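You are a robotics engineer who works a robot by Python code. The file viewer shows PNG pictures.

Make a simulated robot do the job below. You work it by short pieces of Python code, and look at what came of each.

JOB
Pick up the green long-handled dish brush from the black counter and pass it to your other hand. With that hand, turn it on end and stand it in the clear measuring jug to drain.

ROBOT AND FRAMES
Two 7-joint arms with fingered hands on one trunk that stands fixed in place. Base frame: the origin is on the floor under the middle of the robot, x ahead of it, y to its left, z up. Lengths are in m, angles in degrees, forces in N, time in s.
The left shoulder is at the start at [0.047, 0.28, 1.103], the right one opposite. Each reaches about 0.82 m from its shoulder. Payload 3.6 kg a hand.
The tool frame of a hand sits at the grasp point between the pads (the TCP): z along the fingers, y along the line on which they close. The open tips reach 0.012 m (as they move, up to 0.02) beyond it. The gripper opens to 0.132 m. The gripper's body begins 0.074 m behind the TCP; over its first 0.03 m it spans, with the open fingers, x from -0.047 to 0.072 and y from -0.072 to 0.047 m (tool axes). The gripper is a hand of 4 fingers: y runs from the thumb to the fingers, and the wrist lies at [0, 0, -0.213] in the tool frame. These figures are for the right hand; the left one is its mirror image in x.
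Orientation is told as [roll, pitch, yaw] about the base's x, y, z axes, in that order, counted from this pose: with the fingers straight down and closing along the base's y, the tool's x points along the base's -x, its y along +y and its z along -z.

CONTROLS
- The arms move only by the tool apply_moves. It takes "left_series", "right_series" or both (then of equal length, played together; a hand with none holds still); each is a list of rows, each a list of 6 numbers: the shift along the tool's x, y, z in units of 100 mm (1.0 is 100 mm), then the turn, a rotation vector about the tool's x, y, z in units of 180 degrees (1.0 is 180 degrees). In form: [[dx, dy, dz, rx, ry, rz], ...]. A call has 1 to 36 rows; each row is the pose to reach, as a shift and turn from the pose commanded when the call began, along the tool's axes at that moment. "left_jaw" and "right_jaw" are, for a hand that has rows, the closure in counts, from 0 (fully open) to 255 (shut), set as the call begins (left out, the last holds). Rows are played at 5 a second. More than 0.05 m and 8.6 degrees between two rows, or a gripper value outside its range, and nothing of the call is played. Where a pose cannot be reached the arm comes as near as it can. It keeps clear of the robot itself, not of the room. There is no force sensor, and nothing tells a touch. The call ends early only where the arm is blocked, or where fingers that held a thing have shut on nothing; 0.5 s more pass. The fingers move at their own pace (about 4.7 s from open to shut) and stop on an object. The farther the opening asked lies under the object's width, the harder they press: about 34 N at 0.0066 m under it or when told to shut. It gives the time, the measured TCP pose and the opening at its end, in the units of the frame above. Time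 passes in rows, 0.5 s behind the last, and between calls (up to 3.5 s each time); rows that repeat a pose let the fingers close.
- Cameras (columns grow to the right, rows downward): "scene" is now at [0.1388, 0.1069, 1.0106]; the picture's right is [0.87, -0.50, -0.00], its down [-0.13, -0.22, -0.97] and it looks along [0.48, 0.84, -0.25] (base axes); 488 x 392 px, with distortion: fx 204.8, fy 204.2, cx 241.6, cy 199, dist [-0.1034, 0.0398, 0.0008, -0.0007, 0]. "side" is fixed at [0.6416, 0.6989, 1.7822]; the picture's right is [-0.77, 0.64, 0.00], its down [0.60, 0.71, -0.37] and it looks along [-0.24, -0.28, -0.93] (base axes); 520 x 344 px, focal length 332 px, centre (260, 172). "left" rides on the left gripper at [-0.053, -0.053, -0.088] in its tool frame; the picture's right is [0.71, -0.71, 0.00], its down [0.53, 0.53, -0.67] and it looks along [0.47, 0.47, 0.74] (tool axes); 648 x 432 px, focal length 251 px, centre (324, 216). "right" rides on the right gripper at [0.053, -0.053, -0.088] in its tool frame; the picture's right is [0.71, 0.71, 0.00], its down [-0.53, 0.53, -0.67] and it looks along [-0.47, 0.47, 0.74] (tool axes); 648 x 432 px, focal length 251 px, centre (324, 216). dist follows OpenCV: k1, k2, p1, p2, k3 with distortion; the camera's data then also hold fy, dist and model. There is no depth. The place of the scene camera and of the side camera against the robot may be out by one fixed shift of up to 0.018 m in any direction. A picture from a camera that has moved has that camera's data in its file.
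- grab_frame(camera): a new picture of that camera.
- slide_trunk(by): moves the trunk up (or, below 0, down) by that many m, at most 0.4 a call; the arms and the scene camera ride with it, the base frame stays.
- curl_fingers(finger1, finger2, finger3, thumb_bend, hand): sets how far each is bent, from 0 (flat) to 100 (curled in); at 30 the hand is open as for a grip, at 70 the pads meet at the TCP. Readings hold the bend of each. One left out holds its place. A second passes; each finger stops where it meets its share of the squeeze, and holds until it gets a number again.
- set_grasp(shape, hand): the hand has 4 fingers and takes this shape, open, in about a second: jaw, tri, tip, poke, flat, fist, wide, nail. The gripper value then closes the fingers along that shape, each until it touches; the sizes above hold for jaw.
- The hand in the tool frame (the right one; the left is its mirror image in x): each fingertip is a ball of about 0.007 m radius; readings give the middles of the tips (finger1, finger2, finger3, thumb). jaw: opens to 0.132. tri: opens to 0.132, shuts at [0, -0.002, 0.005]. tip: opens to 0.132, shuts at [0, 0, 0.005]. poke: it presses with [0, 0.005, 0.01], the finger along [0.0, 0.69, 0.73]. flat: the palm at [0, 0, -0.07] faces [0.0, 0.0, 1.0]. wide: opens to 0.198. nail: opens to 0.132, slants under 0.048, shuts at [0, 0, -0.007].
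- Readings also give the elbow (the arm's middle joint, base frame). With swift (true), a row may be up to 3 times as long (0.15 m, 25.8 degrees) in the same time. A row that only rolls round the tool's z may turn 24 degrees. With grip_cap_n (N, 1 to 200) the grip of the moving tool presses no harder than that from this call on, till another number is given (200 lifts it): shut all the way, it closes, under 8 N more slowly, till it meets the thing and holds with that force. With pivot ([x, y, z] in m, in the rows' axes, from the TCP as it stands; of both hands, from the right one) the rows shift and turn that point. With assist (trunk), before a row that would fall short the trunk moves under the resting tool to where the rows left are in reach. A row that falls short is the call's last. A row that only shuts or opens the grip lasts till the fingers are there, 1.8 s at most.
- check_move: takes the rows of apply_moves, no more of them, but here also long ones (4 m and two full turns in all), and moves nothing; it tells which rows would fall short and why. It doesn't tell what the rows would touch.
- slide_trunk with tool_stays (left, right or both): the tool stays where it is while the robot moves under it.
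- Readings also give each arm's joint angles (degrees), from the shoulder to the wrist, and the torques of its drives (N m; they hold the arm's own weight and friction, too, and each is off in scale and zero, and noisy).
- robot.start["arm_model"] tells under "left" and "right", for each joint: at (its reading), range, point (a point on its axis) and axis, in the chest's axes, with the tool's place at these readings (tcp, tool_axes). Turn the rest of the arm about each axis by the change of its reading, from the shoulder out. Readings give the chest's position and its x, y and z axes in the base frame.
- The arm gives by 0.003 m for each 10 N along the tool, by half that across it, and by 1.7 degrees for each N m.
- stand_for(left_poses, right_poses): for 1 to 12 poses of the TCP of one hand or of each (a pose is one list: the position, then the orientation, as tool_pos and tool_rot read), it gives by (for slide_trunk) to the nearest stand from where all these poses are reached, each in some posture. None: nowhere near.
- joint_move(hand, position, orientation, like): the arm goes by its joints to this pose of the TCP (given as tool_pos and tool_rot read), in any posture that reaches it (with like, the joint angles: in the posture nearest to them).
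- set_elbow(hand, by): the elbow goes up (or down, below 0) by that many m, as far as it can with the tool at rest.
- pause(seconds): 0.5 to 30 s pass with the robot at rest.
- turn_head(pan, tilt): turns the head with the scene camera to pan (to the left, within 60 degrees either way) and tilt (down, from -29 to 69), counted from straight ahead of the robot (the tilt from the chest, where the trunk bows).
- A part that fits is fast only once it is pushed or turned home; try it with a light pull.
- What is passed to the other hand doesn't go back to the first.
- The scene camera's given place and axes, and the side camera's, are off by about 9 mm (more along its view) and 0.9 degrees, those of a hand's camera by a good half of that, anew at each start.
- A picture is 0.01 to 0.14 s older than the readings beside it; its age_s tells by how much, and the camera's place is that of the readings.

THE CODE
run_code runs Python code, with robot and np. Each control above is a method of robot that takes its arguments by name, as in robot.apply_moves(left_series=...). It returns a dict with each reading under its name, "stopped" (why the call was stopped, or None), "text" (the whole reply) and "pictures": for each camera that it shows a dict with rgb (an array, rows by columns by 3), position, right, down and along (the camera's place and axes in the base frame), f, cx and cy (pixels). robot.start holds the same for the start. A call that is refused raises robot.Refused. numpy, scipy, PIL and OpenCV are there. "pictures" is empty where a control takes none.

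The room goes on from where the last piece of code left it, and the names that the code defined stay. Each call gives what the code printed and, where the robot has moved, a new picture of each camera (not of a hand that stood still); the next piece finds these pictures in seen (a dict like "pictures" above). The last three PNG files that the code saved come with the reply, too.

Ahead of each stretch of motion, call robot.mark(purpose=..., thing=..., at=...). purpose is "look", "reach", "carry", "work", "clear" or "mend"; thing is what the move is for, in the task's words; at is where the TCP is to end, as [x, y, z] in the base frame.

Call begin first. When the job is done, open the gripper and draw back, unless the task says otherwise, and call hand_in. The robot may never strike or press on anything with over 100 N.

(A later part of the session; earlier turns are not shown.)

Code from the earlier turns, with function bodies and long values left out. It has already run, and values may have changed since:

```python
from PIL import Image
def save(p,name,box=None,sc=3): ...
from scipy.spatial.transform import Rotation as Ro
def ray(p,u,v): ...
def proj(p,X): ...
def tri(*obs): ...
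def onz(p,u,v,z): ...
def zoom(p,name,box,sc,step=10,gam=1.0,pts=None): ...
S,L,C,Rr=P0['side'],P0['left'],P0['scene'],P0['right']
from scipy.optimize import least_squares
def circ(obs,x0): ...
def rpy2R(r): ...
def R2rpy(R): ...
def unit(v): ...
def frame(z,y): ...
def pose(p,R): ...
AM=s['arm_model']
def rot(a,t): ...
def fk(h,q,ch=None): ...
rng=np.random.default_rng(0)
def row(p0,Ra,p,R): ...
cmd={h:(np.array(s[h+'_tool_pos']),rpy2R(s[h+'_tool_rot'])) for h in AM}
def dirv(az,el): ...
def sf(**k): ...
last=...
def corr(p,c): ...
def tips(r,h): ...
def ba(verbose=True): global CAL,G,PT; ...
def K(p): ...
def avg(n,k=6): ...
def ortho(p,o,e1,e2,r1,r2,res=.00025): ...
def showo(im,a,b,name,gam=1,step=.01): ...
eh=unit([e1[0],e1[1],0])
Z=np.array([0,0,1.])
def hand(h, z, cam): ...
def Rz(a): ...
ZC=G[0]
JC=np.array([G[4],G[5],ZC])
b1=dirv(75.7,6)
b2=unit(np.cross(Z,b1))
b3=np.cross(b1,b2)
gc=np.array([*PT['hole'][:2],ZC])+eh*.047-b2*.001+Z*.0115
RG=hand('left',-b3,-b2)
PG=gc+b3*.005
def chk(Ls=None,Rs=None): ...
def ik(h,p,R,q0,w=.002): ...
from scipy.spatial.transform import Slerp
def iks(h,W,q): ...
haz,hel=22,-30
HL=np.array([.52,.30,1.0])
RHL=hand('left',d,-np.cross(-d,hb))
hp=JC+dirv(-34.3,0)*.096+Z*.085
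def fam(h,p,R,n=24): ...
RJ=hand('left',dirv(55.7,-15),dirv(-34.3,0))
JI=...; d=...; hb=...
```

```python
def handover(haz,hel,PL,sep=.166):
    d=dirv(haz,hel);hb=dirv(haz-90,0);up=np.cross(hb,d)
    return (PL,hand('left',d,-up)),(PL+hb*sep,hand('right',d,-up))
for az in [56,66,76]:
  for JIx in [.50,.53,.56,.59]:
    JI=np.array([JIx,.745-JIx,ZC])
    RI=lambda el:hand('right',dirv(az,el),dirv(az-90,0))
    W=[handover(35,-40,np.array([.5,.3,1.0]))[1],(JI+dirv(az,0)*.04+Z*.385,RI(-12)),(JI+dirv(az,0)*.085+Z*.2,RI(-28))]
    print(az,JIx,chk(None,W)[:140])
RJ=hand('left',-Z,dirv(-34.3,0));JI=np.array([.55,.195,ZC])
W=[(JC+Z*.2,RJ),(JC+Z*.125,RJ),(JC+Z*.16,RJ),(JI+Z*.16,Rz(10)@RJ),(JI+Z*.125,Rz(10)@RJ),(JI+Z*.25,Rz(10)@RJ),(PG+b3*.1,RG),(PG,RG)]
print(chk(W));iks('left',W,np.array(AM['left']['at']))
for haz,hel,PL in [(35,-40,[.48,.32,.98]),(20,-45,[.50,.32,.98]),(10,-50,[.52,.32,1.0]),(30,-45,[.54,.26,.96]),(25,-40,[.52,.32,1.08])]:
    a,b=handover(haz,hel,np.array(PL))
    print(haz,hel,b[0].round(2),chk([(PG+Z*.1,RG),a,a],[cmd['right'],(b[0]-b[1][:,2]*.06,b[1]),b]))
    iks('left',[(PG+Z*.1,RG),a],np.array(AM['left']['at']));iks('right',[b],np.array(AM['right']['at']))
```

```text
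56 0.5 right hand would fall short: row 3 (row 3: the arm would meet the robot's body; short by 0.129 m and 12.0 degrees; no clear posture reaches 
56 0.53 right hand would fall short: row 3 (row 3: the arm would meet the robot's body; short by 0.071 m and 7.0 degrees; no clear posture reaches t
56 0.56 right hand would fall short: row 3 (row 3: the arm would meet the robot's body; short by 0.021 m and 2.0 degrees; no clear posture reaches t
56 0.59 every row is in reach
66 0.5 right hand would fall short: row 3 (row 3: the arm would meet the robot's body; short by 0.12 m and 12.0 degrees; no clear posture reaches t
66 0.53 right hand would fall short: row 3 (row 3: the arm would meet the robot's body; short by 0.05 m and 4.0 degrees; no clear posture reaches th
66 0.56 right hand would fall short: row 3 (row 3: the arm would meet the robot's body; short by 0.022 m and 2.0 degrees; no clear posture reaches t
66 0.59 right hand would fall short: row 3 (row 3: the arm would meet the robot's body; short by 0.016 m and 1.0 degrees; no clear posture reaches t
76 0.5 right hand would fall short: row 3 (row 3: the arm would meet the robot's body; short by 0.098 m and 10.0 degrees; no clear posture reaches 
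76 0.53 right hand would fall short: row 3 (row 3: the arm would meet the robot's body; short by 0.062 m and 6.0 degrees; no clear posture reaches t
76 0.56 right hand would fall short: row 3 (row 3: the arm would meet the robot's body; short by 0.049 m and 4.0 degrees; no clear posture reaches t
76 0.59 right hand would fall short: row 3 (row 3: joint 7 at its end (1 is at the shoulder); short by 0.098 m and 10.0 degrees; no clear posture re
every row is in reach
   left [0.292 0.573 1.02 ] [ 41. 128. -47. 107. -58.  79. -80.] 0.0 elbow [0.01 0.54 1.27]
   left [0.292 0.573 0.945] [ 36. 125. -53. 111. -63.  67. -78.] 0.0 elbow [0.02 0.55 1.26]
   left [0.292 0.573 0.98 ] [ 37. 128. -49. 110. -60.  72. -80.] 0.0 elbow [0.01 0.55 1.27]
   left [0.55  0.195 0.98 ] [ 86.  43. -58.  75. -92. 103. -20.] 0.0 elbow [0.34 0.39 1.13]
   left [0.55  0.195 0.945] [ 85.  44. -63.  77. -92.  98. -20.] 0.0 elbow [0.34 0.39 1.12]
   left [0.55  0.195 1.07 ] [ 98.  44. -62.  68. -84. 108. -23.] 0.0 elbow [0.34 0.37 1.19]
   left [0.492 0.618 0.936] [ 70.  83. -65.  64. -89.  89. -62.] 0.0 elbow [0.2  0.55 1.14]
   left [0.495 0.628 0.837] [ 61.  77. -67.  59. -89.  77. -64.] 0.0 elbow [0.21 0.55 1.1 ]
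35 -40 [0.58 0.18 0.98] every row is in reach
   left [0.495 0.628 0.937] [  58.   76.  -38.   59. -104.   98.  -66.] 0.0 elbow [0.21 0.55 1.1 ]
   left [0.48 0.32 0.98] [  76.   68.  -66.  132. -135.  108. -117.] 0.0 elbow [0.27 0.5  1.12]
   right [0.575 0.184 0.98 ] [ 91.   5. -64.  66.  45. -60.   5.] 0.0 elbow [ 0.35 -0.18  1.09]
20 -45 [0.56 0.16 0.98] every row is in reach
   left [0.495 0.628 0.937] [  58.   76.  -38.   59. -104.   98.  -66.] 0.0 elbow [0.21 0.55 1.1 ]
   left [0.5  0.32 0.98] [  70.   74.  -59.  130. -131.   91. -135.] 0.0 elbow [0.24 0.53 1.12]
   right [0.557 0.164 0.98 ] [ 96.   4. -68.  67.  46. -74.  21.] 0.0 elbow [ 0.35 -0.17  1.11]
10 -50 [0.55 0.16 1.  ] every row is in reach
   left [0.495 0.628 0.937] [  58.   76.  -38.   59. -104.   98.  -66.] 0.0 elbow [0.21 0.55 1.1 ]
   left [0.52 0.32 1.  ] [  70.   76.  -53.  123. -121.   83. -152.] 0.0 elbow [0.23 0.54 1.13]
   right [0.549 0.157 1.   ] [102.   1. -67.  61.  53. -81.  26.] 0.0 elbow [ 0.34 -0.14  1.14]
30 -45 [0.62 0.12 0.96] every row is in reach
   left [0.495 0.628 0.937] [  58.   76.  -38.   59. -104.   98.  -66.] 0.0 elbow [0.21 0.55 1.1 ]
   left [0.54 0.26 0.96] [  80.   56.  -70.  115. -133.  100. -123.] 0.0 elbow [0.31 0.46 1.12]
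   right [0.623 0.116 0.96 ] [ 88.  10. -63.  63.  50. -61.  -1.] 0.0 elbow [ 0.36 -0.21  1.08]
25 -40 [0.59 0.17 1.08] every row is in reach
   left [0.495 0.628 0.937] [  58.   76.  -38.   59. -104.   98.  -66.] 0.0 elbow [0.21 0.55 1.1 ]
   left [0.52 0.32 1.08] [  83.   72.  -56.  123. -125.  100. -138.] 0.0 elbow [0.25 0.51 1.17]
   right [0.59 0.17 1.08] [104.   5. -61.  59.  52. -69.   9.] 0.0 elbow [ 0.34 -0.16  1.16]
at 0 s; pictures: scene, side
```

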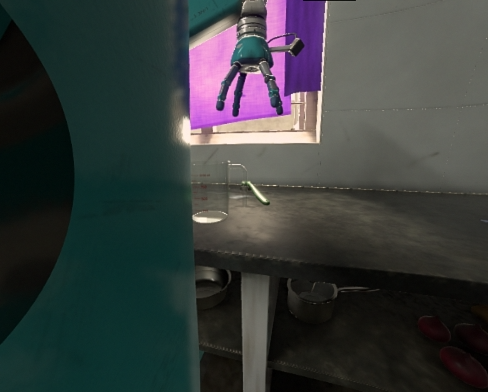

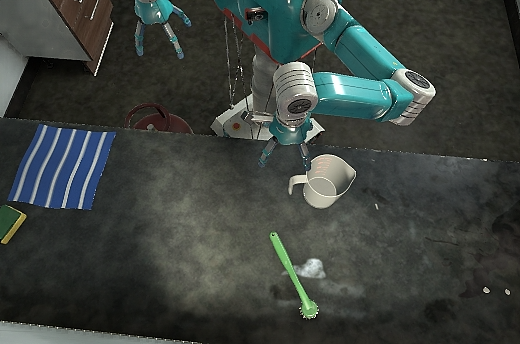

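```python
def jugpts(c,haz=-34.3):
    th=np.linspace(0,2*np.pi,40);r=[c+np.stack([.06*np.cos(th),.06*np.sin(th),0*th+z],1) for z in(.146,.1,.05)]
    r.append([c+dirv(haz,0)*a+Z*z for a,z in[(.08,.138),(.1,.13),(.1,.08),(-.073,.146)]]);return np.vstack(r)
def clear(h,q,c=None,ch=None):
    P=fk(h,q,ch)[2];Q=jugpts(JC if c is None else c);t=np.linspace(0,1,20)[:,None]
    A=np.vstack([P[i]+(P[i+1]-P[i])*t for i in(2,3,4)]);return np.linalg.norm(A[:,None]-Q[None],axis=2).min()
for up_ in [.16,.12,.06,0]:
    F=fam('left',PG+b3*up_,RG,30);F=F[F[:,5]>0]
    print(up_)
    for f_ in F: print('  ',f_,round(clear('left',f_[:7]),3))
```

```text
0.16
   [-63 147  32  47 -39  76 -78  22  48 124   0] 0.264
   [-63 147  32  47 -39  76 -78  22  48 124   0] 0.264
   [  57   69  -15   62 -121  115  -68   23   54  109    0] 0.12
   [  58   71  -19   62 -117  113  -67   22   54  109    2] 0.128
   [  65   79  -42   62 -101  104  -63   21   55  113   11] 0.165
   [  78   28   67   63  122  115 -123   35   37  107    0] 0.174
   [ 105   84 -112   63  -69   83  -65   20   53  122   32] 0.251
   [ 122   77 -147   62  -49   72  -72   22   50  126    0] 0.265
   [ 122   42  147   62   30   66 -111   30   38  128    0] 0.273
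0.12
   [  51   64   -5   62 -131  115  -71   23   53  105    0] 0.088
   [  71   28   63   64  131  115 -120   34   38  104    0] 0.136
   [  80   24   79   64  113  106 -126   35   36  107    9] 0.172
   [  86   24   88   64  103  100 -128   36   35  110   15] 0.194
   [ 109   32  129   63   59   72 -124   34   35  121   18] 0.238
   [ 112   35  135   63   52   68 -121   33   36  123   12] 0.239
   [ 118   76 -147   63  -48   67  -72   22   50  125    0] 0.239
   [ 118   76 -147   63  -48   67  -72   22   50  125    0] 0.239
   [ 118   41  147   63   35   62 -114   32   38  125    0] 0.245
0.06
   [  45   51   13   62 -152  115  -81   24   50   99    0] 0.032
   [  52   75  -37   62 -104   94  -64   20   55  108   21] 0.117
   [  54   76  -41   62 -102   93  -63   20   55  109   22] 0.124
   [  73   23   78   63  120  102 -123   34   36  103   13] 0.129
   [ 81  83 -91  63 -77  76 -64  21  55 116  39] 0.171
   [  98   80 -121   63  -62   67  -67   22   53  119   26] 0.184
0
   [  43   44   21   58 -164  109  -87   25   48   96    0] 0.003
   [  43   44   21   58 -164  109  -87   25   48   96    0] 0.003
   [  43   65  -21   58 -119   94  -68   21   54  103   21] 0.058
   [ 57  76 -59  59 -93  80 -64  21  55 109  35] 0.102
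   [  58   26   62   59  145  105 -113   31   39   97   10] 0.055
   [ 68  78 -81  59 -82  73 -64  21  55 112  42] 0.114
   [ 70  79 -84  59 -80  71 -64  22  54 112  44] 0.121
   [ 74  79 -91  59 -76  69 -65  22  54 113  46] 0.125
   [  82   78 -107   59  -68   65  -67   23   54  115   40] 0.129
   [ 100   70 -147   58  -38   53  -77   26   50  119    0] 0.148
   [ 100   70 -147   58  -38   53  -77   26   50  119    0] 0.148
at 0 s; pictures: none, as the robot has not moved
```

```python
from scipy.interpolate import PchipInterpolator
from scipy.spatial.transform import RotationSpline
def curve(h,W):
    W=[cmd[h]]+list(W);P=np.array([w[0] for w in W],float);Rs=Ro.from_matrix([w[1] for w in W])
    d=np.maximum(np.linalg.norm(np.diff(P,axis=0),axis=1),(Rs[:-1].inv()*Rs[1:]).magnitude()*.22)+1e-4
    t=np.r_[0,np.cumsum(d)]/d.sum();fp=PchipInterpolator(t,P);fr=Slerp(t,Rs)
    return lambda x:(fp(x),fr(np.clip(x,0,1)))
def plan(Ws,v=.03,w=7.5,nmin=3):
    cs={h:curve(h,W) for h,W in Ws.items()}
    for n in range(nmin,80):
        x=np.arange(n+1)/n;a=min(.5,max(.2,3.5/n))
        x=np.where(x<a,x*x/(2*a),np.where(x>1-a,1-a-(1-x)**2/(2*a),x-a/2))/(1-a)
        o={h:c(x) for h,c in cs.items()}
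        if all(np.linalg.norm(np.diff(P,axis=0),axis=1).max()<=v and np.degrees((Q[:-1].inv()*Q[1:]).magnitude().max())<=w for P,Q in o.values()):break
    return {h+'_series':[row(*cmd[h],p,R) for p,R in zip(P[1:],Q.as_matrix()[1:])] for h,(P,Q) in o.items()}
def rep(r,hs=('left','right')):
    print('stopped',r['stopped'],'clock',r['clock'],'chest',r['chest position'])
    for h in hs:
        print(h,'pos',r[h+'_tool_pos'],'err mm',((np.array(r[h+'_tool_pos'])-cmd[h][0])*1000).round(1),'deg',round(np.degrees(Ro.from_matrix(rpy2R(r[h+'_tool_rot'])@cmd[h][1].T).magnitude()),1),'w',r[h+'_grip_width'],'elbow',r[h+'_elbow'])
        print('   q',r[h+'_joint angles'],'tq',r[h+'_joint torques']);print('   tips',r[h+'_fingertips'],r[h+'_bend'])
    for l in r['text'].split('\n'):
        if not l.startswith(('left_','right_','clock','chest','trunk','head')):print('  >',l)
def go(left=None,right=None,v=.03,w=7.5,hold=0,nmin=3,dry=False,**k):
    global last
    Ws={h:W for h,W in(('left',left),('right',right)) if W};rows=plan(Ws,v,w,nmin)
    for h in rows:rows[h]+=[rows[h][-1]]*hold
    t=robot.check_move(**rows)['text'];print(len(list(rows.values())[0]),'rows;',t.split('\n')[0])
    if dry or not t.startswith('every row'):return
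    last=robot.apply_moves(**rows,**k)
    for h,W in Ws.items():cmd[h]=(np.array(W[-1][0],float),W[-1][1])
    rep(last,list(Ws));return last
RJ=hand('left',-Z,dirv(-34.3,0))
tgt=JC+Z*.172
robot.mark(purpose='reach',thing='clear measuring jug',at=tgt.tolist())
go(left=[(JC+[.008,-.011,.205],RJ),(tgt,RJ)],v=.025)
```

```text
11 rows; every row is in reach
stopped None clock 3.1 chest [0.0115, 0.0009, 1.0966]
left pos [0.291, 0.5719, 0.9941] err mm [-0.8 -0.9  1.7] deg 0.2 w 0.1318 elbow [0.0076, 0.5442, 1.2685]
   q [40.0, 128.3, -49.4, 109.2, -59.3, 74.7, -80.3] tq [3.93, 9.3, 5.06, -2.53, 0.07, -0.11, -0.07]
   tips [[-0.0733, 0.0006, 0.005], [0.0, 0.0727, 0.0049], [0.0724, 0.0003, 0.0051], [-0.0001, -0.0734, 0.0047]] [30.0, 30.0, 30.0, 30.0]
  > left joints allow a turn about the tool's z of: [90.0, -270.0]
at 3 s; pictures: scene, left, side
```

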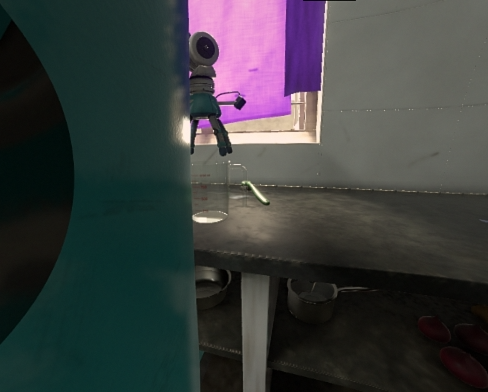

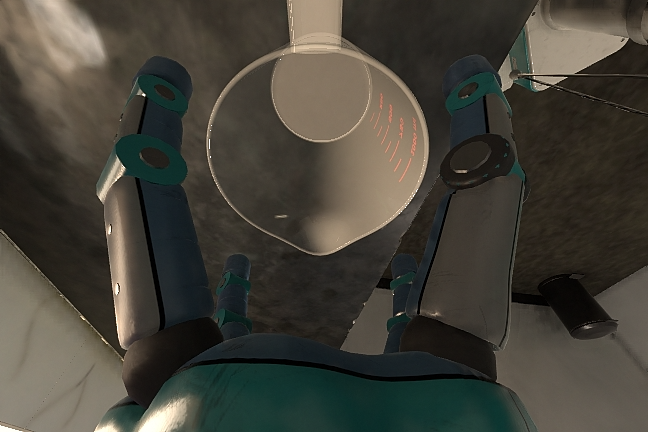

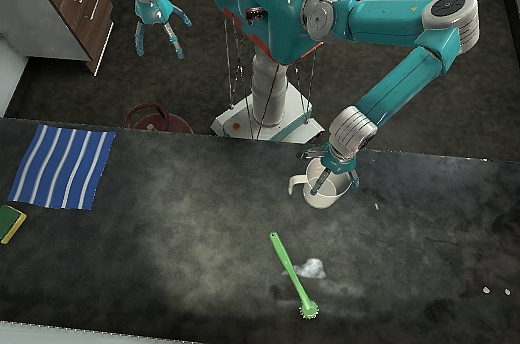

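```python
L1,C1,S1=avg('left',3),avg('scene'),avg('side',3);r1=last
def ring(c,z,r,n=36):
    th=np.linspace(0,2*np.pi,n,endpoint=False);return np.stack([c[0]+r*np.cos(th),c[1]+r*np.sin(th),0*th+z],1)
M=np.vstack([ring(JC,G[6],G[7]),ring(JC,ZC+.003,G[8]),PT['crumb'],tips(r1,'left')])
zoom(K(L1),'a.png',(190,20,450,280),5,pts=M)
zoom(K(C1),'b.png',(180,110,280,230),10,pts=np.vstack([ring(JC,G[6],G[7],12),ring(JC,ZC+.003,G[8],12),tips(r1,'left')]),gam=.7)
zoom(K(S1),'c.png',(280,130,390,220),10,pts=M)
```

```text
at 3 s; pictures: a.png, b.png, c.png
```

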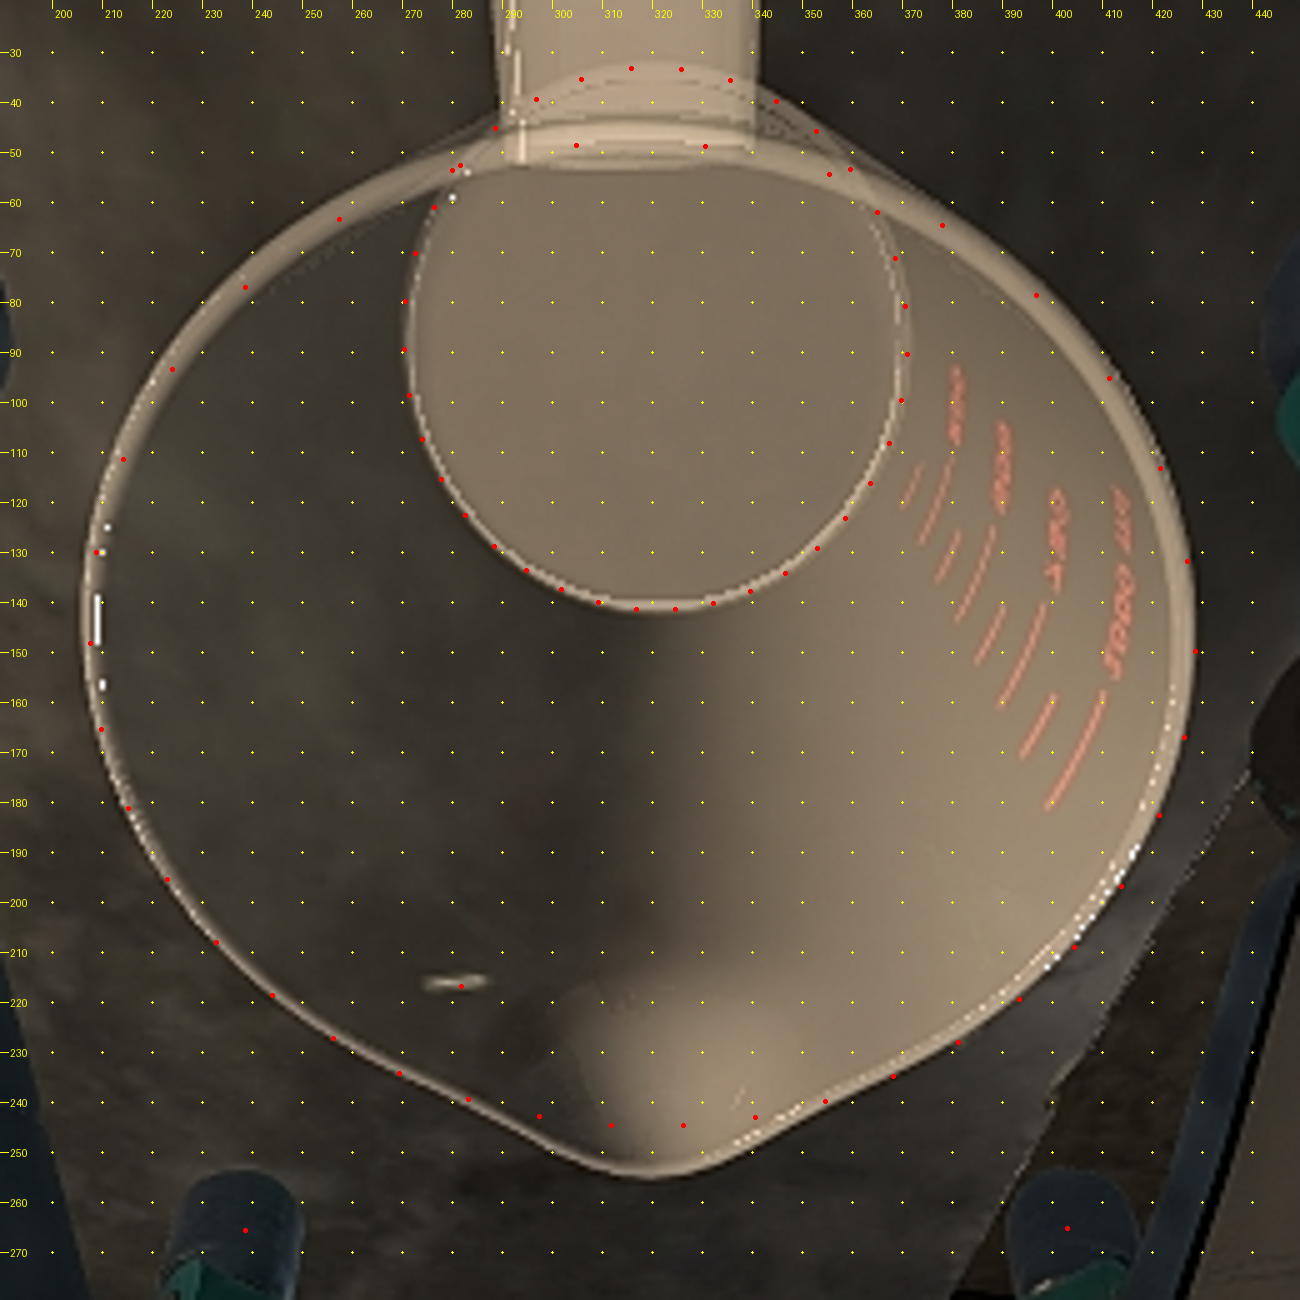

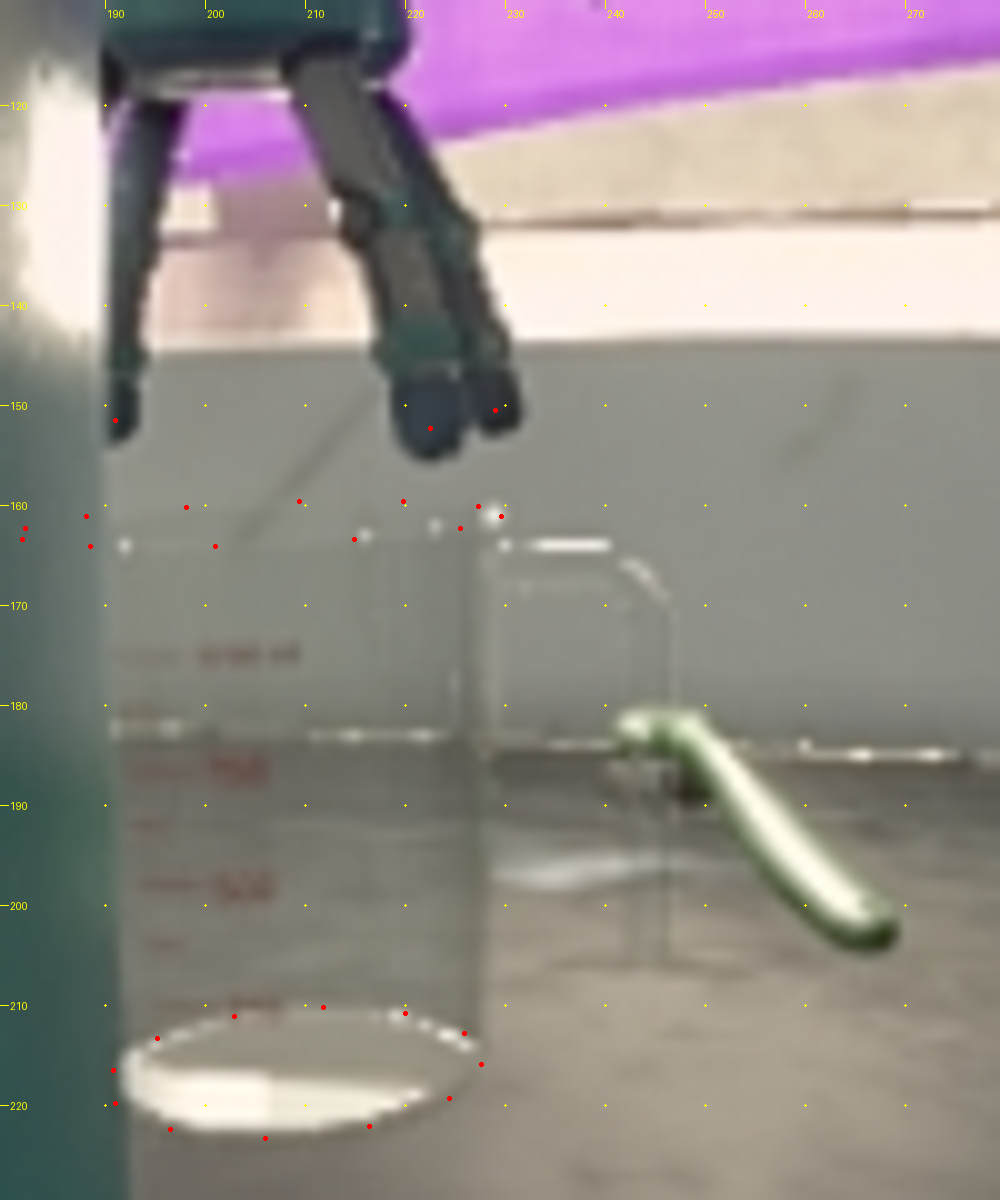

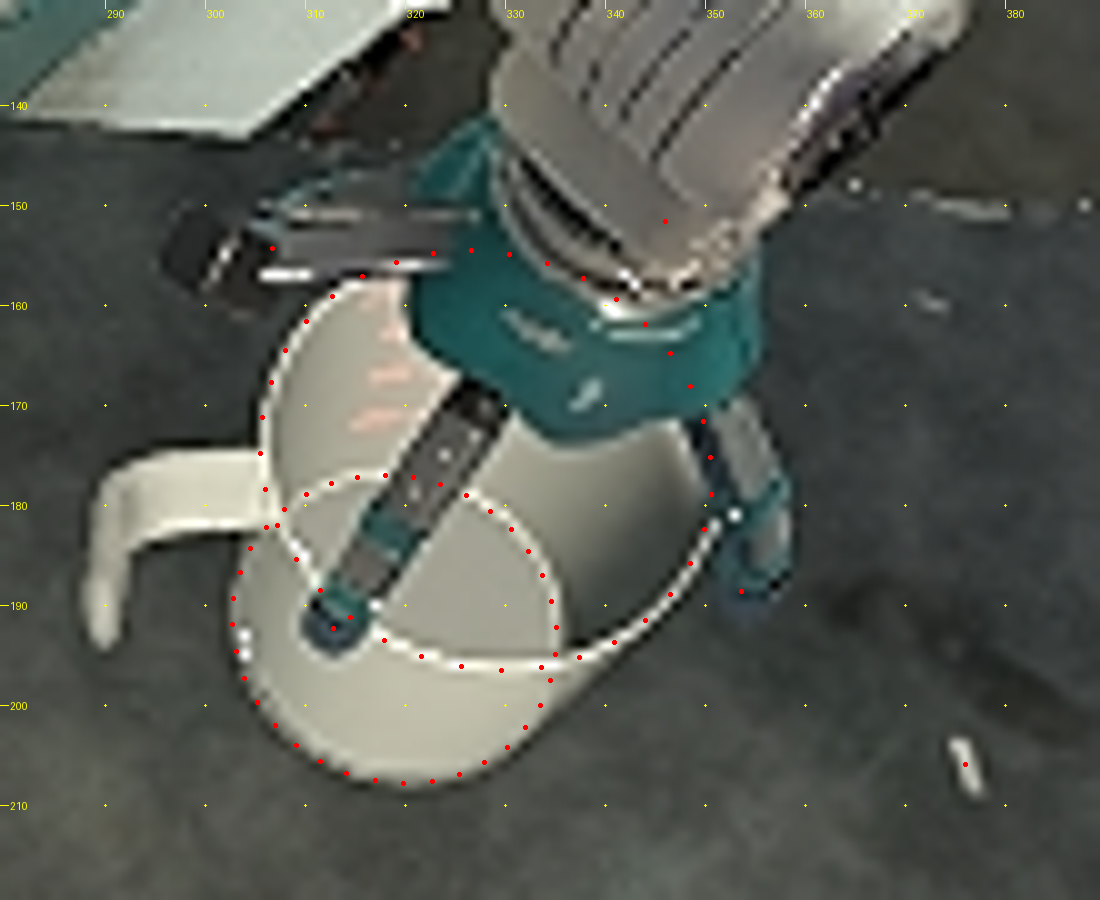

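```python
JG=JC+[.0008,.0008,.1365]
robot.mark(purpose='reach',thing='clear measuring jug',at=JG.tolist())
go(left=[(JG,RJ)],v=.015)
def grip(h,c,cap=None,n=1):
    global last
    k={h+'_series':[[0]*6]*n,h+'_jaw':c}
    if cap:k['grip_cap_n']=cap
    last=robot.apply_moves(**k);rep(last,[h]);return last
grip('left',255,15);
```

```text
4 rows; every row is in reach
stopped None clock 4.2 chest [0.0116, 0.0009, 1.0965]
left pos [0.291, 0.5732, 0.9573] err mm [-1.6 -0.4  0.4] deg 0.2 w 0.1318 elbow [0.0132, 0.548, 1.2614]
   q [38.0, 126.3, -52.3, 110.9, -62.0, 69.1, -79.2] tq [3.47, 9.33, 5.22, -2.4, -0.06, -0.12, 0.0]
   tips [[-0.0733, 0.0006, 0.005], [0.0, 0.0727, 0.0049], [0.0724, 0.0003, 0.0051], [-0.0001, -0.0734, 0.0047]] [30.0, 30.0, 30.0, 30.0]
  > left joints allow a turn about the tool's z of: [90.0, -270.0]
stopped None clock 5.7 chest [0.0116, 0.0009, 1.0965]
left pos [0.2911, 0.5732, 0.9575] err mm [-1.5 -0.4  0.6] deg 0.3 w 0.1153 elbow [0.0132, 0.548, 1.2614]
   q [38.0, 126.3, -52.3, 110.8, -61.9, 69.1, -79.3] tq [3.7, 9.43, 5.43, -2.53, -0.15, -0.03, 0.01]
   tips [[-0.0633, -0.0009, 0.0068], [-0.0005, 0.0629, 0.0062], [0.0632, -0.0003, 0.0064], [-0.0002, -0.0627, 0.0063]] [36.0, 36.0, 36.0, 35.0]
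  > left joints allow a turn about the tool's z of: [90.0, -270.0]
at 6 s; pictures: scene, left, side
```

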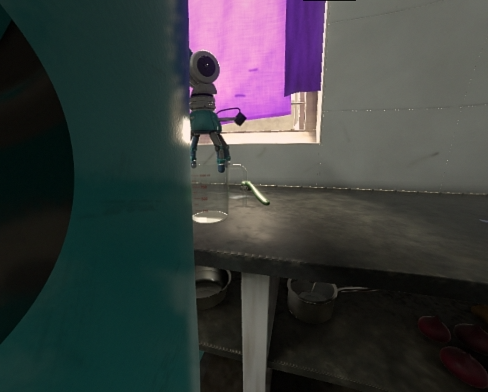

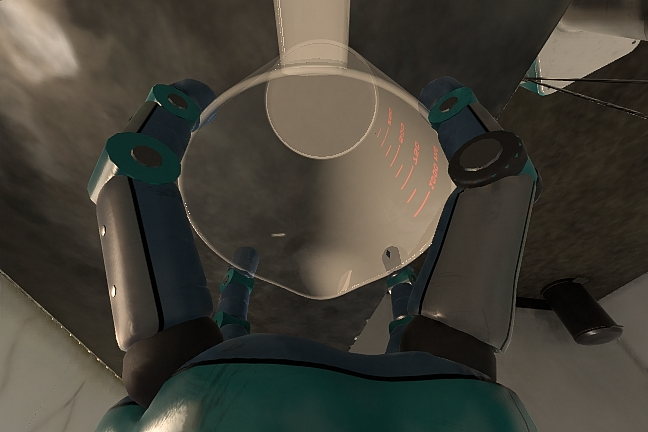

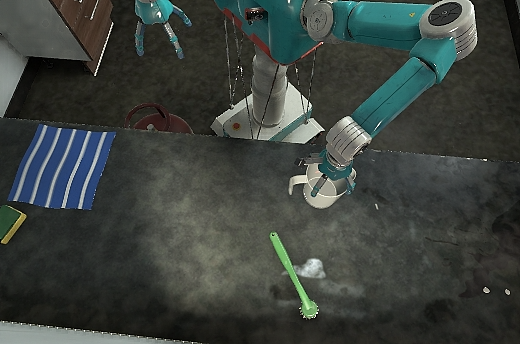

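```python
Lg=avg('left',2);rg=last
for az in [44,50,56]:
  for JIx in [.58,.60,.62]:
    JI=np.array([JIx,.735-JIx,ZC])
    RI=lambda el:hand('right',dirv(az,el),dirv(az-90,0))
    W=[handover(25,-40,np.array([.52,.32,1.06]))[1],(JI+dirv(az,0)*.04+Z*.385,RI(-12)),(JI+dirv(az,0)*.085+Z*.2,RI(-28)),(JI+dirv(az,0)*.095+Z*.195,RI(-28)),(JI+dirv(az,0)*.105+Z*.195,RI(-28))]
    print(az,JIx,chk(None,W)[:140])
```

```text
44 0.58 right hand would fall short: row 4, 5 (row 4: the arm would meet the robot's body; short by 0.011 m and 0.0 degrees; no clear posture reache
44 0.6 right hand would fall short: row 4, 5 (row 4: the arm would meet the robot's body; short by 0.004 m and 0.0 degrees; no clear posture reache
44 0.62 right hand would fall short: row 5 (row 5: the arm is stretched; short by 0.012 m and 0.0 degrees; no clear posture reaches the last pose fr
50 0.58 right hand would fall short: row 4, 5 (row 4: the arm would meet the robot's body; short by 0.008 m and 0.0 degrees; no clear posture reache
50 0.6 right hand would fall short: row 5 (row 5: the arm would meet the robot's body; short by 0.012 m and 0.0 degrees; no clear posture reaches t
50 0.62 right hand would fall short: row 5 (row 5: the arm is stretched; short by 0.012 m and 0.0 degrees; no clear posture reaches the last pose fr
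56 0.58 right hand would fall short: row 4, 5 (row 4: the arm would meet the robot's body; short by 0.004 m and 0.0 degrees; no clear posture reache
56 0.6 right hand would fall short: row 5 (row 5: the arm would meet the robot's body; short by 0.013 m and 0.0 degrees; no clear posture reaches t
56 0.62 right hand would fall short: row 4, 5 (row 4: the arm would meet the robot's body; short by 0.006 m and 0.0 degrees; no clear posture reache
at 6 s; pictures: scene, side
```

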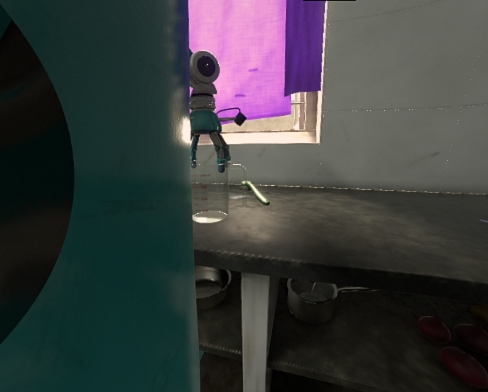

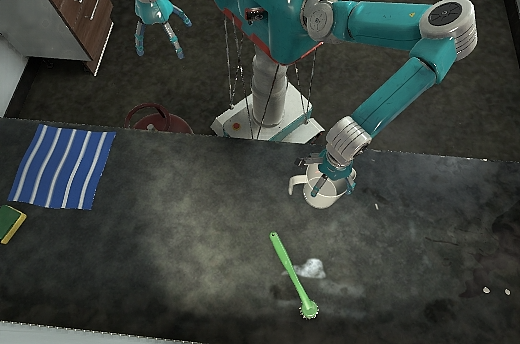

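```python
JI=np.array([.60,.133,ZC]);JG2=JG+JI-JC
robot.mark(purpose='carry',thing='clear measuring jug',at=JG2.tolist())
go(left=[(JG+[.003,-.004,.028],RJ)],v=.012)
p=avg('left',2)
Image.fromarray(np.hstack([Lg['rgb'][:330,140:500],p['rgb'][:330,140:500]]).astype(np.uint8)).resize((1440,660)).save('a.png')
```

```text
4 rows; every row is in reach
stopped None clock 6.9 chest [0.0116, 0.0009, 1.0965]
left pos [0.2961, 0.5696, 0.9869] err mm [0.5 0.  2. ] deg 0.2 w 0.1148 elbow [0.0126, 0.5495, 1.2646]
   q [39.2, 127.1, -48.8, 109.5, -60.3, 74.0, -79.0] tq [4.36, 10.01, 5.65, -2.68, 0.03, -0.13, -0.01]
   tips [[-0.0633, -0.0009, 0.0068], [-0.0005, 0.0629, 0.0062], [0.0632, -0.0003, 0.0064], [-0.0002, -0.0627, 0.0063]] [36.0, 36.0, 36.0, 35.0]
  > left joints allow a turn about the tool's z of: [90.0, -270.0]
at 7 s; pictures: scene, left, side, a.png
```

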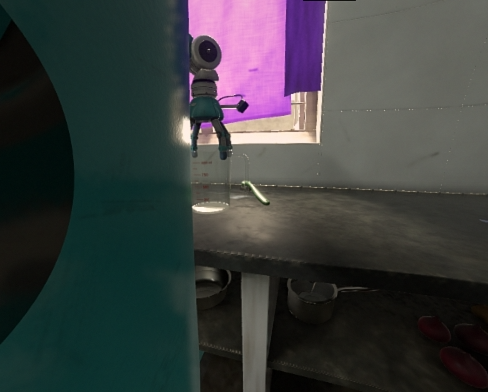

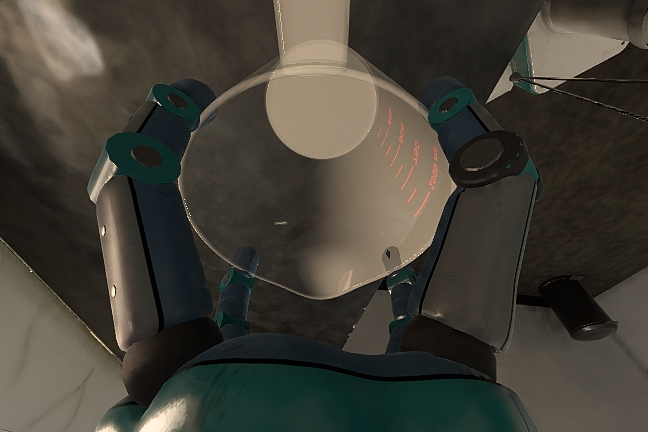

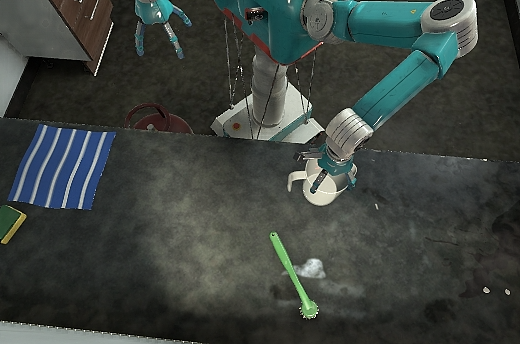

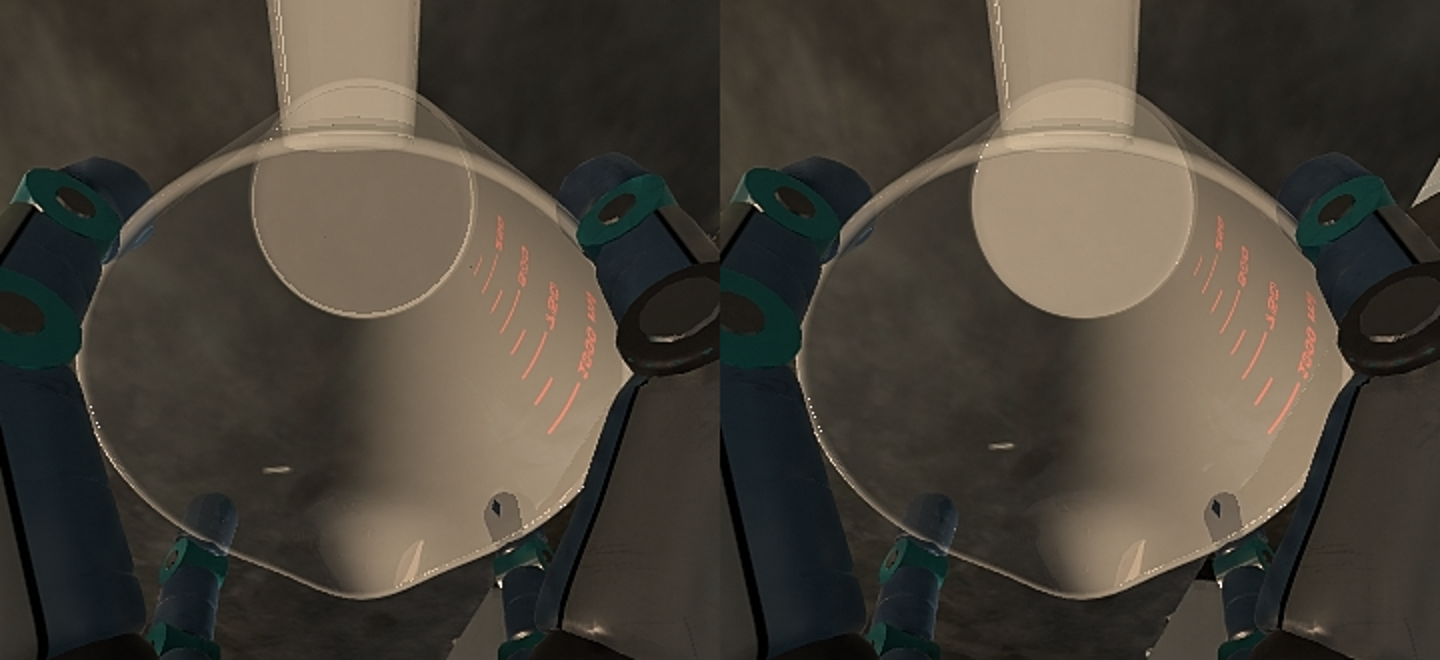

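```python
go(left=[((JG+JG2)/2+[.01,.01,.032],RJ),(JG2+[-.004,.007,.024],RJ),(JG2+Z*.006,RJ)],v=.032)
if last['stopped'] is None:
    ez=last['left_tool_pos'][2]-cmd['left'][0][2]
    go(left=[(JG2+Z*(-ez-.0003),RJ)],v=.004,nmin=2)
```

```text
25 rows; every row is in reach
stopped None clock 12.4 chest [0.0121, 0.0009, 1.0966]
left pos [0.6018, 0.1342, 0.9645] err mm [1.  0.4 1.6] deg 0.2 w 0.1148 elbow [0.3637, 0.2944, 1.1395]
   q [93.7, 27.5, -65.6, 48.8, -92.3, 98.0, -39.3] tq [18.21, 4.68, 4.96, -0.3, -0.09, -0.12, -0.07]
   tips [[-0.0633, -0.0009, 0.0068], [-0.0005, 0.0629, 0.0062], [0.0632, -0.0003, 0.0064], [-0.0002, -0.0627, 0.0063]] [36.0, 36.0, 36.0, 35.0]
  > left joints allow a turn about the tool's z of: [130.0, -210.0]
2 rows; every row is in reach
stopped None clock 13.3 chest [0.0117, 0.0008, 1.0967]
left pos [0.6006, 0.1341, 0.958] err mm [-0.2  0.3  3. ] deg 0.3 w 0.1148 elbow [0.3622, 0.2961, 1.137]
   q [92.9, 27.9, -65.7, 49.9, -92.5, 97.4, -38.8] tq [15.91, 3.78, 4.42, -0.25, -0.02, -0.08, -0.05]
   tips [[-0.0633, -0.0009, 0.0068], [-0.0005, 0.0629, 0.0062], [0.0632, -0.0003, 0.0064], [-0.0002, -0.0627, 0.0063]] [36.0, 36.0, 36.0, 35.0]
  > left joints allow a turn about the tool's z of: [130.0, -210.0]
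at 13 s; pictures: scene, left, side
```

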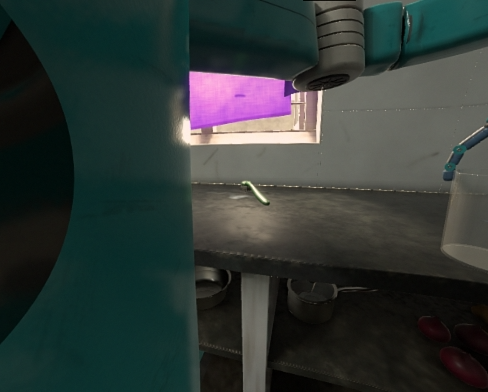

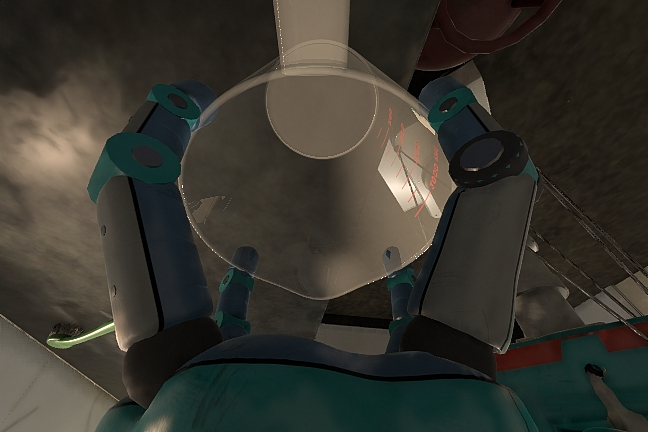

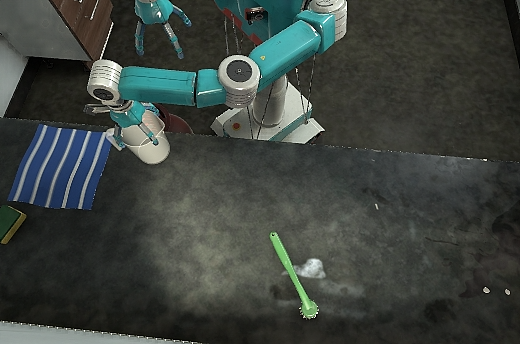

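```python
L2=avg('left',6);r2=last
zoom(K(L2),'a.png',(30,300,130,365),14,gam=.7,pts=[PT['head']])
im,a,b=ortho(L2,[*PT['hole'][:2],G[0]],eh,Z,(-.03,.26),(-.02,.08));showo(im,a,b,'b.png',.6)
im,a,b=ortho(L,[*PT['hole'][:2],G[0]],eh,Z,(-.03,.26),(-.04,.10));showo(im,a,b,'c.png',.6)
```

```text
at 13 s; pictures: a.png, b.png, c.png
```

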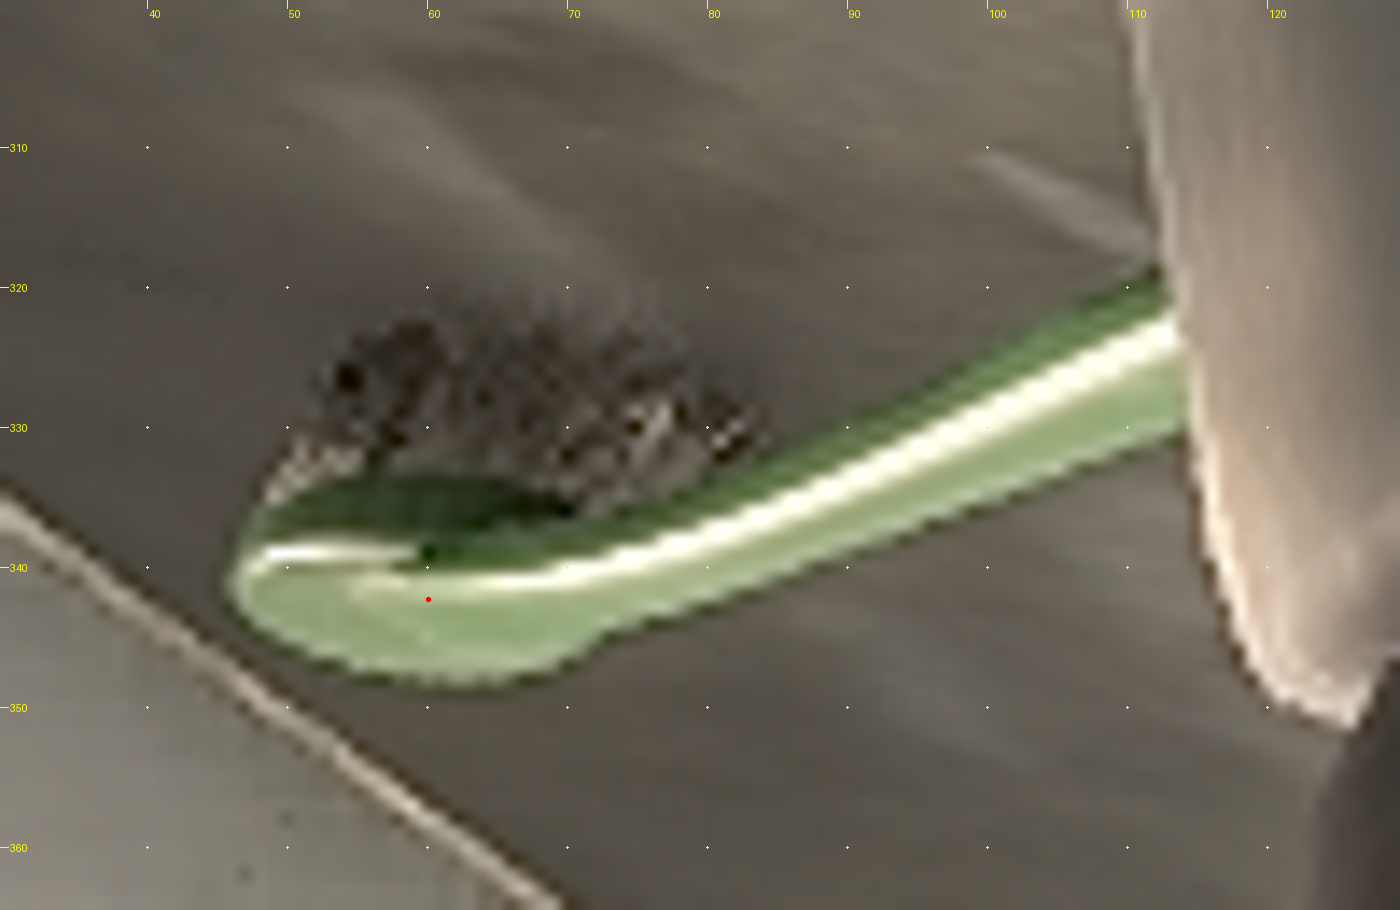

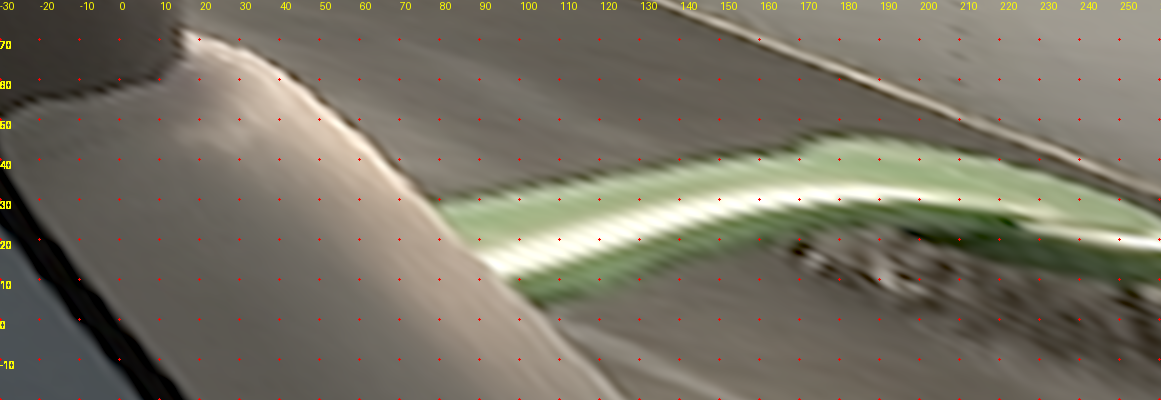

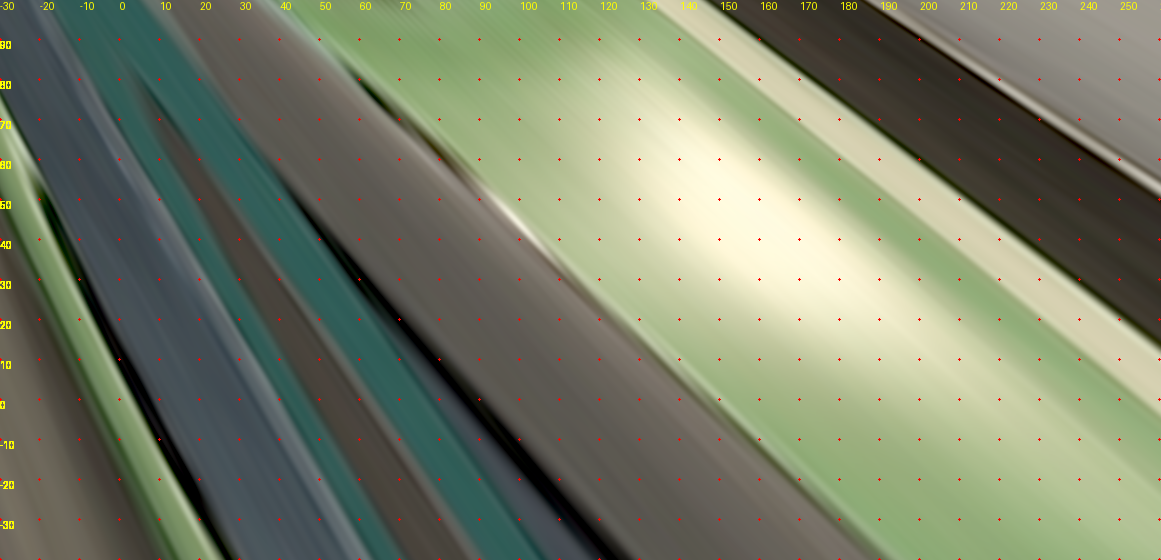

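```python
robot.mark(purpose='clear',thing='clear measuring jug',at=(JG2+Z*.045).tolist())
grip('left',0)
go(left=[(JG2+Z*.045,RJ)],v=.025)
b1=dirv(75.7,5);b2=unit(np.cross(Z,b1));b3=np.cross(b1,b2)
gc=np.array([*PT['hole'][:2],ZC])+eh*.050-b2*.001+Z*.011
RG=hand('left',-b3,-b2);PG=gc+b3*.006
pre=PG+b3*.05
robot.mark(purpose='reach',thing='green dish brush',at=pre.tolist())
sl=Slerp([0,1],Ro.from_matrix([RJ,RG]))
go(left=[(np.array([.565,.29,1.01]),sl(.3).as_matrix()),(np.array([.503,.57,.94]),sl(.9).as_matrix()),(pre,RG)],v=.04,left_jaw=100);
```

```text
stopped None clock 14.4 chest [0.012, 0.0008, 1.0966]
left pos [0.6006, 0.1341, 0.9569] err mm [-0.2  0.3  1.9] deg 0.2 w 0.132 elbow [0.3649, 0.3009, 1.1337]
   q [92.8, 27.8, -65.7, 50.0, -92.5, 97.3, -38.8] tq [16.98, 4.67, 4.89, -0.14, 0.0, -0.05, -0.04]
   tips [[-0.0731, -0.0002, 0.0054], [0.0001, 0.0732, 0.0052], [0.0727, 0.0005, 0.0055], [-0.001, -0.0732, 0.0064]] [30.0, 30.0, 30.0, 30.0]
  > left joints allow a turn about the tool's z of: [130.0, -210.0]
4 rows; every row is in reach
stopped None clock 15.5 chest [0.012, 0.0009, 1.0966]
left pos [0.6009, 0.1326, 1.0049] err mm [ 0.1 -1.2  3. ] deg 0.2 w 0.132 elbow [0.3623, 0.2873, 1.1622]
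   q [97.8, 27.3, -64.8, 45.9, -90.9, 101.4, -40.4] tq [16.4, 5.2, 4.52, 0.12, -0.02, -0.03, 0.01]
   tips [[-0.0729, -0.0006, 0.0055], [0.0001, 0.0732, 0.0052], [0.0727, 0.0005, 0.0055], [-0.001, -0.0732, 0.0064]] [30.0, 30.0, 30.0, 30.0]
  > left joints allow a turn about the tool's z of: [130.0, -210.0]
18 rows; every row is in reach
stopped None clock 19.5 chest [0.0118, 0.0009, 1.0966]
left pos [0.4943, 0.6266, 0.8876] err mm [-0.3 -0.1  0.4] deg 0.3 w 0.0795 elbow [0.2039, 0.5506, 1.1164]
   q [63.7, 79.8, -62.2, 59.9, -89.6, 84.5, -64.9] tq [10.82, 8.84, 5.37, -0.5, -0.14, -0.14, 0.02]
   tips [[-0.0472, -0.0002, 0.0049], [0.0001, 0.0458, 0.006], [0.0473, 0.0008, 0.0051], [0.0004, -0.0469, 0.0044]] [46.0, 46.0, 46.0, 46.0]
  > left joints allow a turn about the tool's z of: [100.0, -230.0]
at 20 s; pictures: scene, left, side
```

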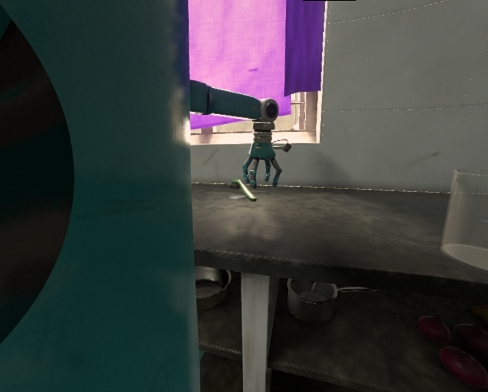

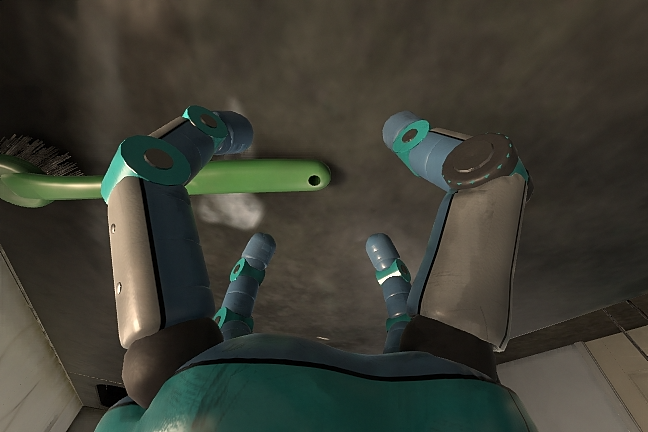

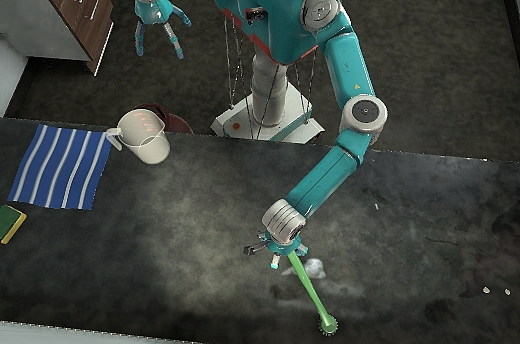

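```python
L3,C3,S3=avg('left',4),avg('scene'),avg('side');r3=last
print(np.abs(S3['rgb'][270:344,280:350]-seen['side']['rgb'][270:344,280:350]).mean(),np.abs(L3['rgb'][130:220,180:350]-seen['left']['rgb'][130:220,180:350]).mean())
T=tips(r3,'left')
zoom(K(L3),'a.png',(0,100,420,280),3.7,pts=T,gam=.8)
zoom(K(S3),'b.png',(235,215,350,344),9,pts=T)
zoom(K(C3),'c.png',(220,150,295,210),16,pts=T,gam=.7)
```

```text
0.7961282711282711 2.830032679738562
at 20 s; pictures: a.png, b.png, c.png
```

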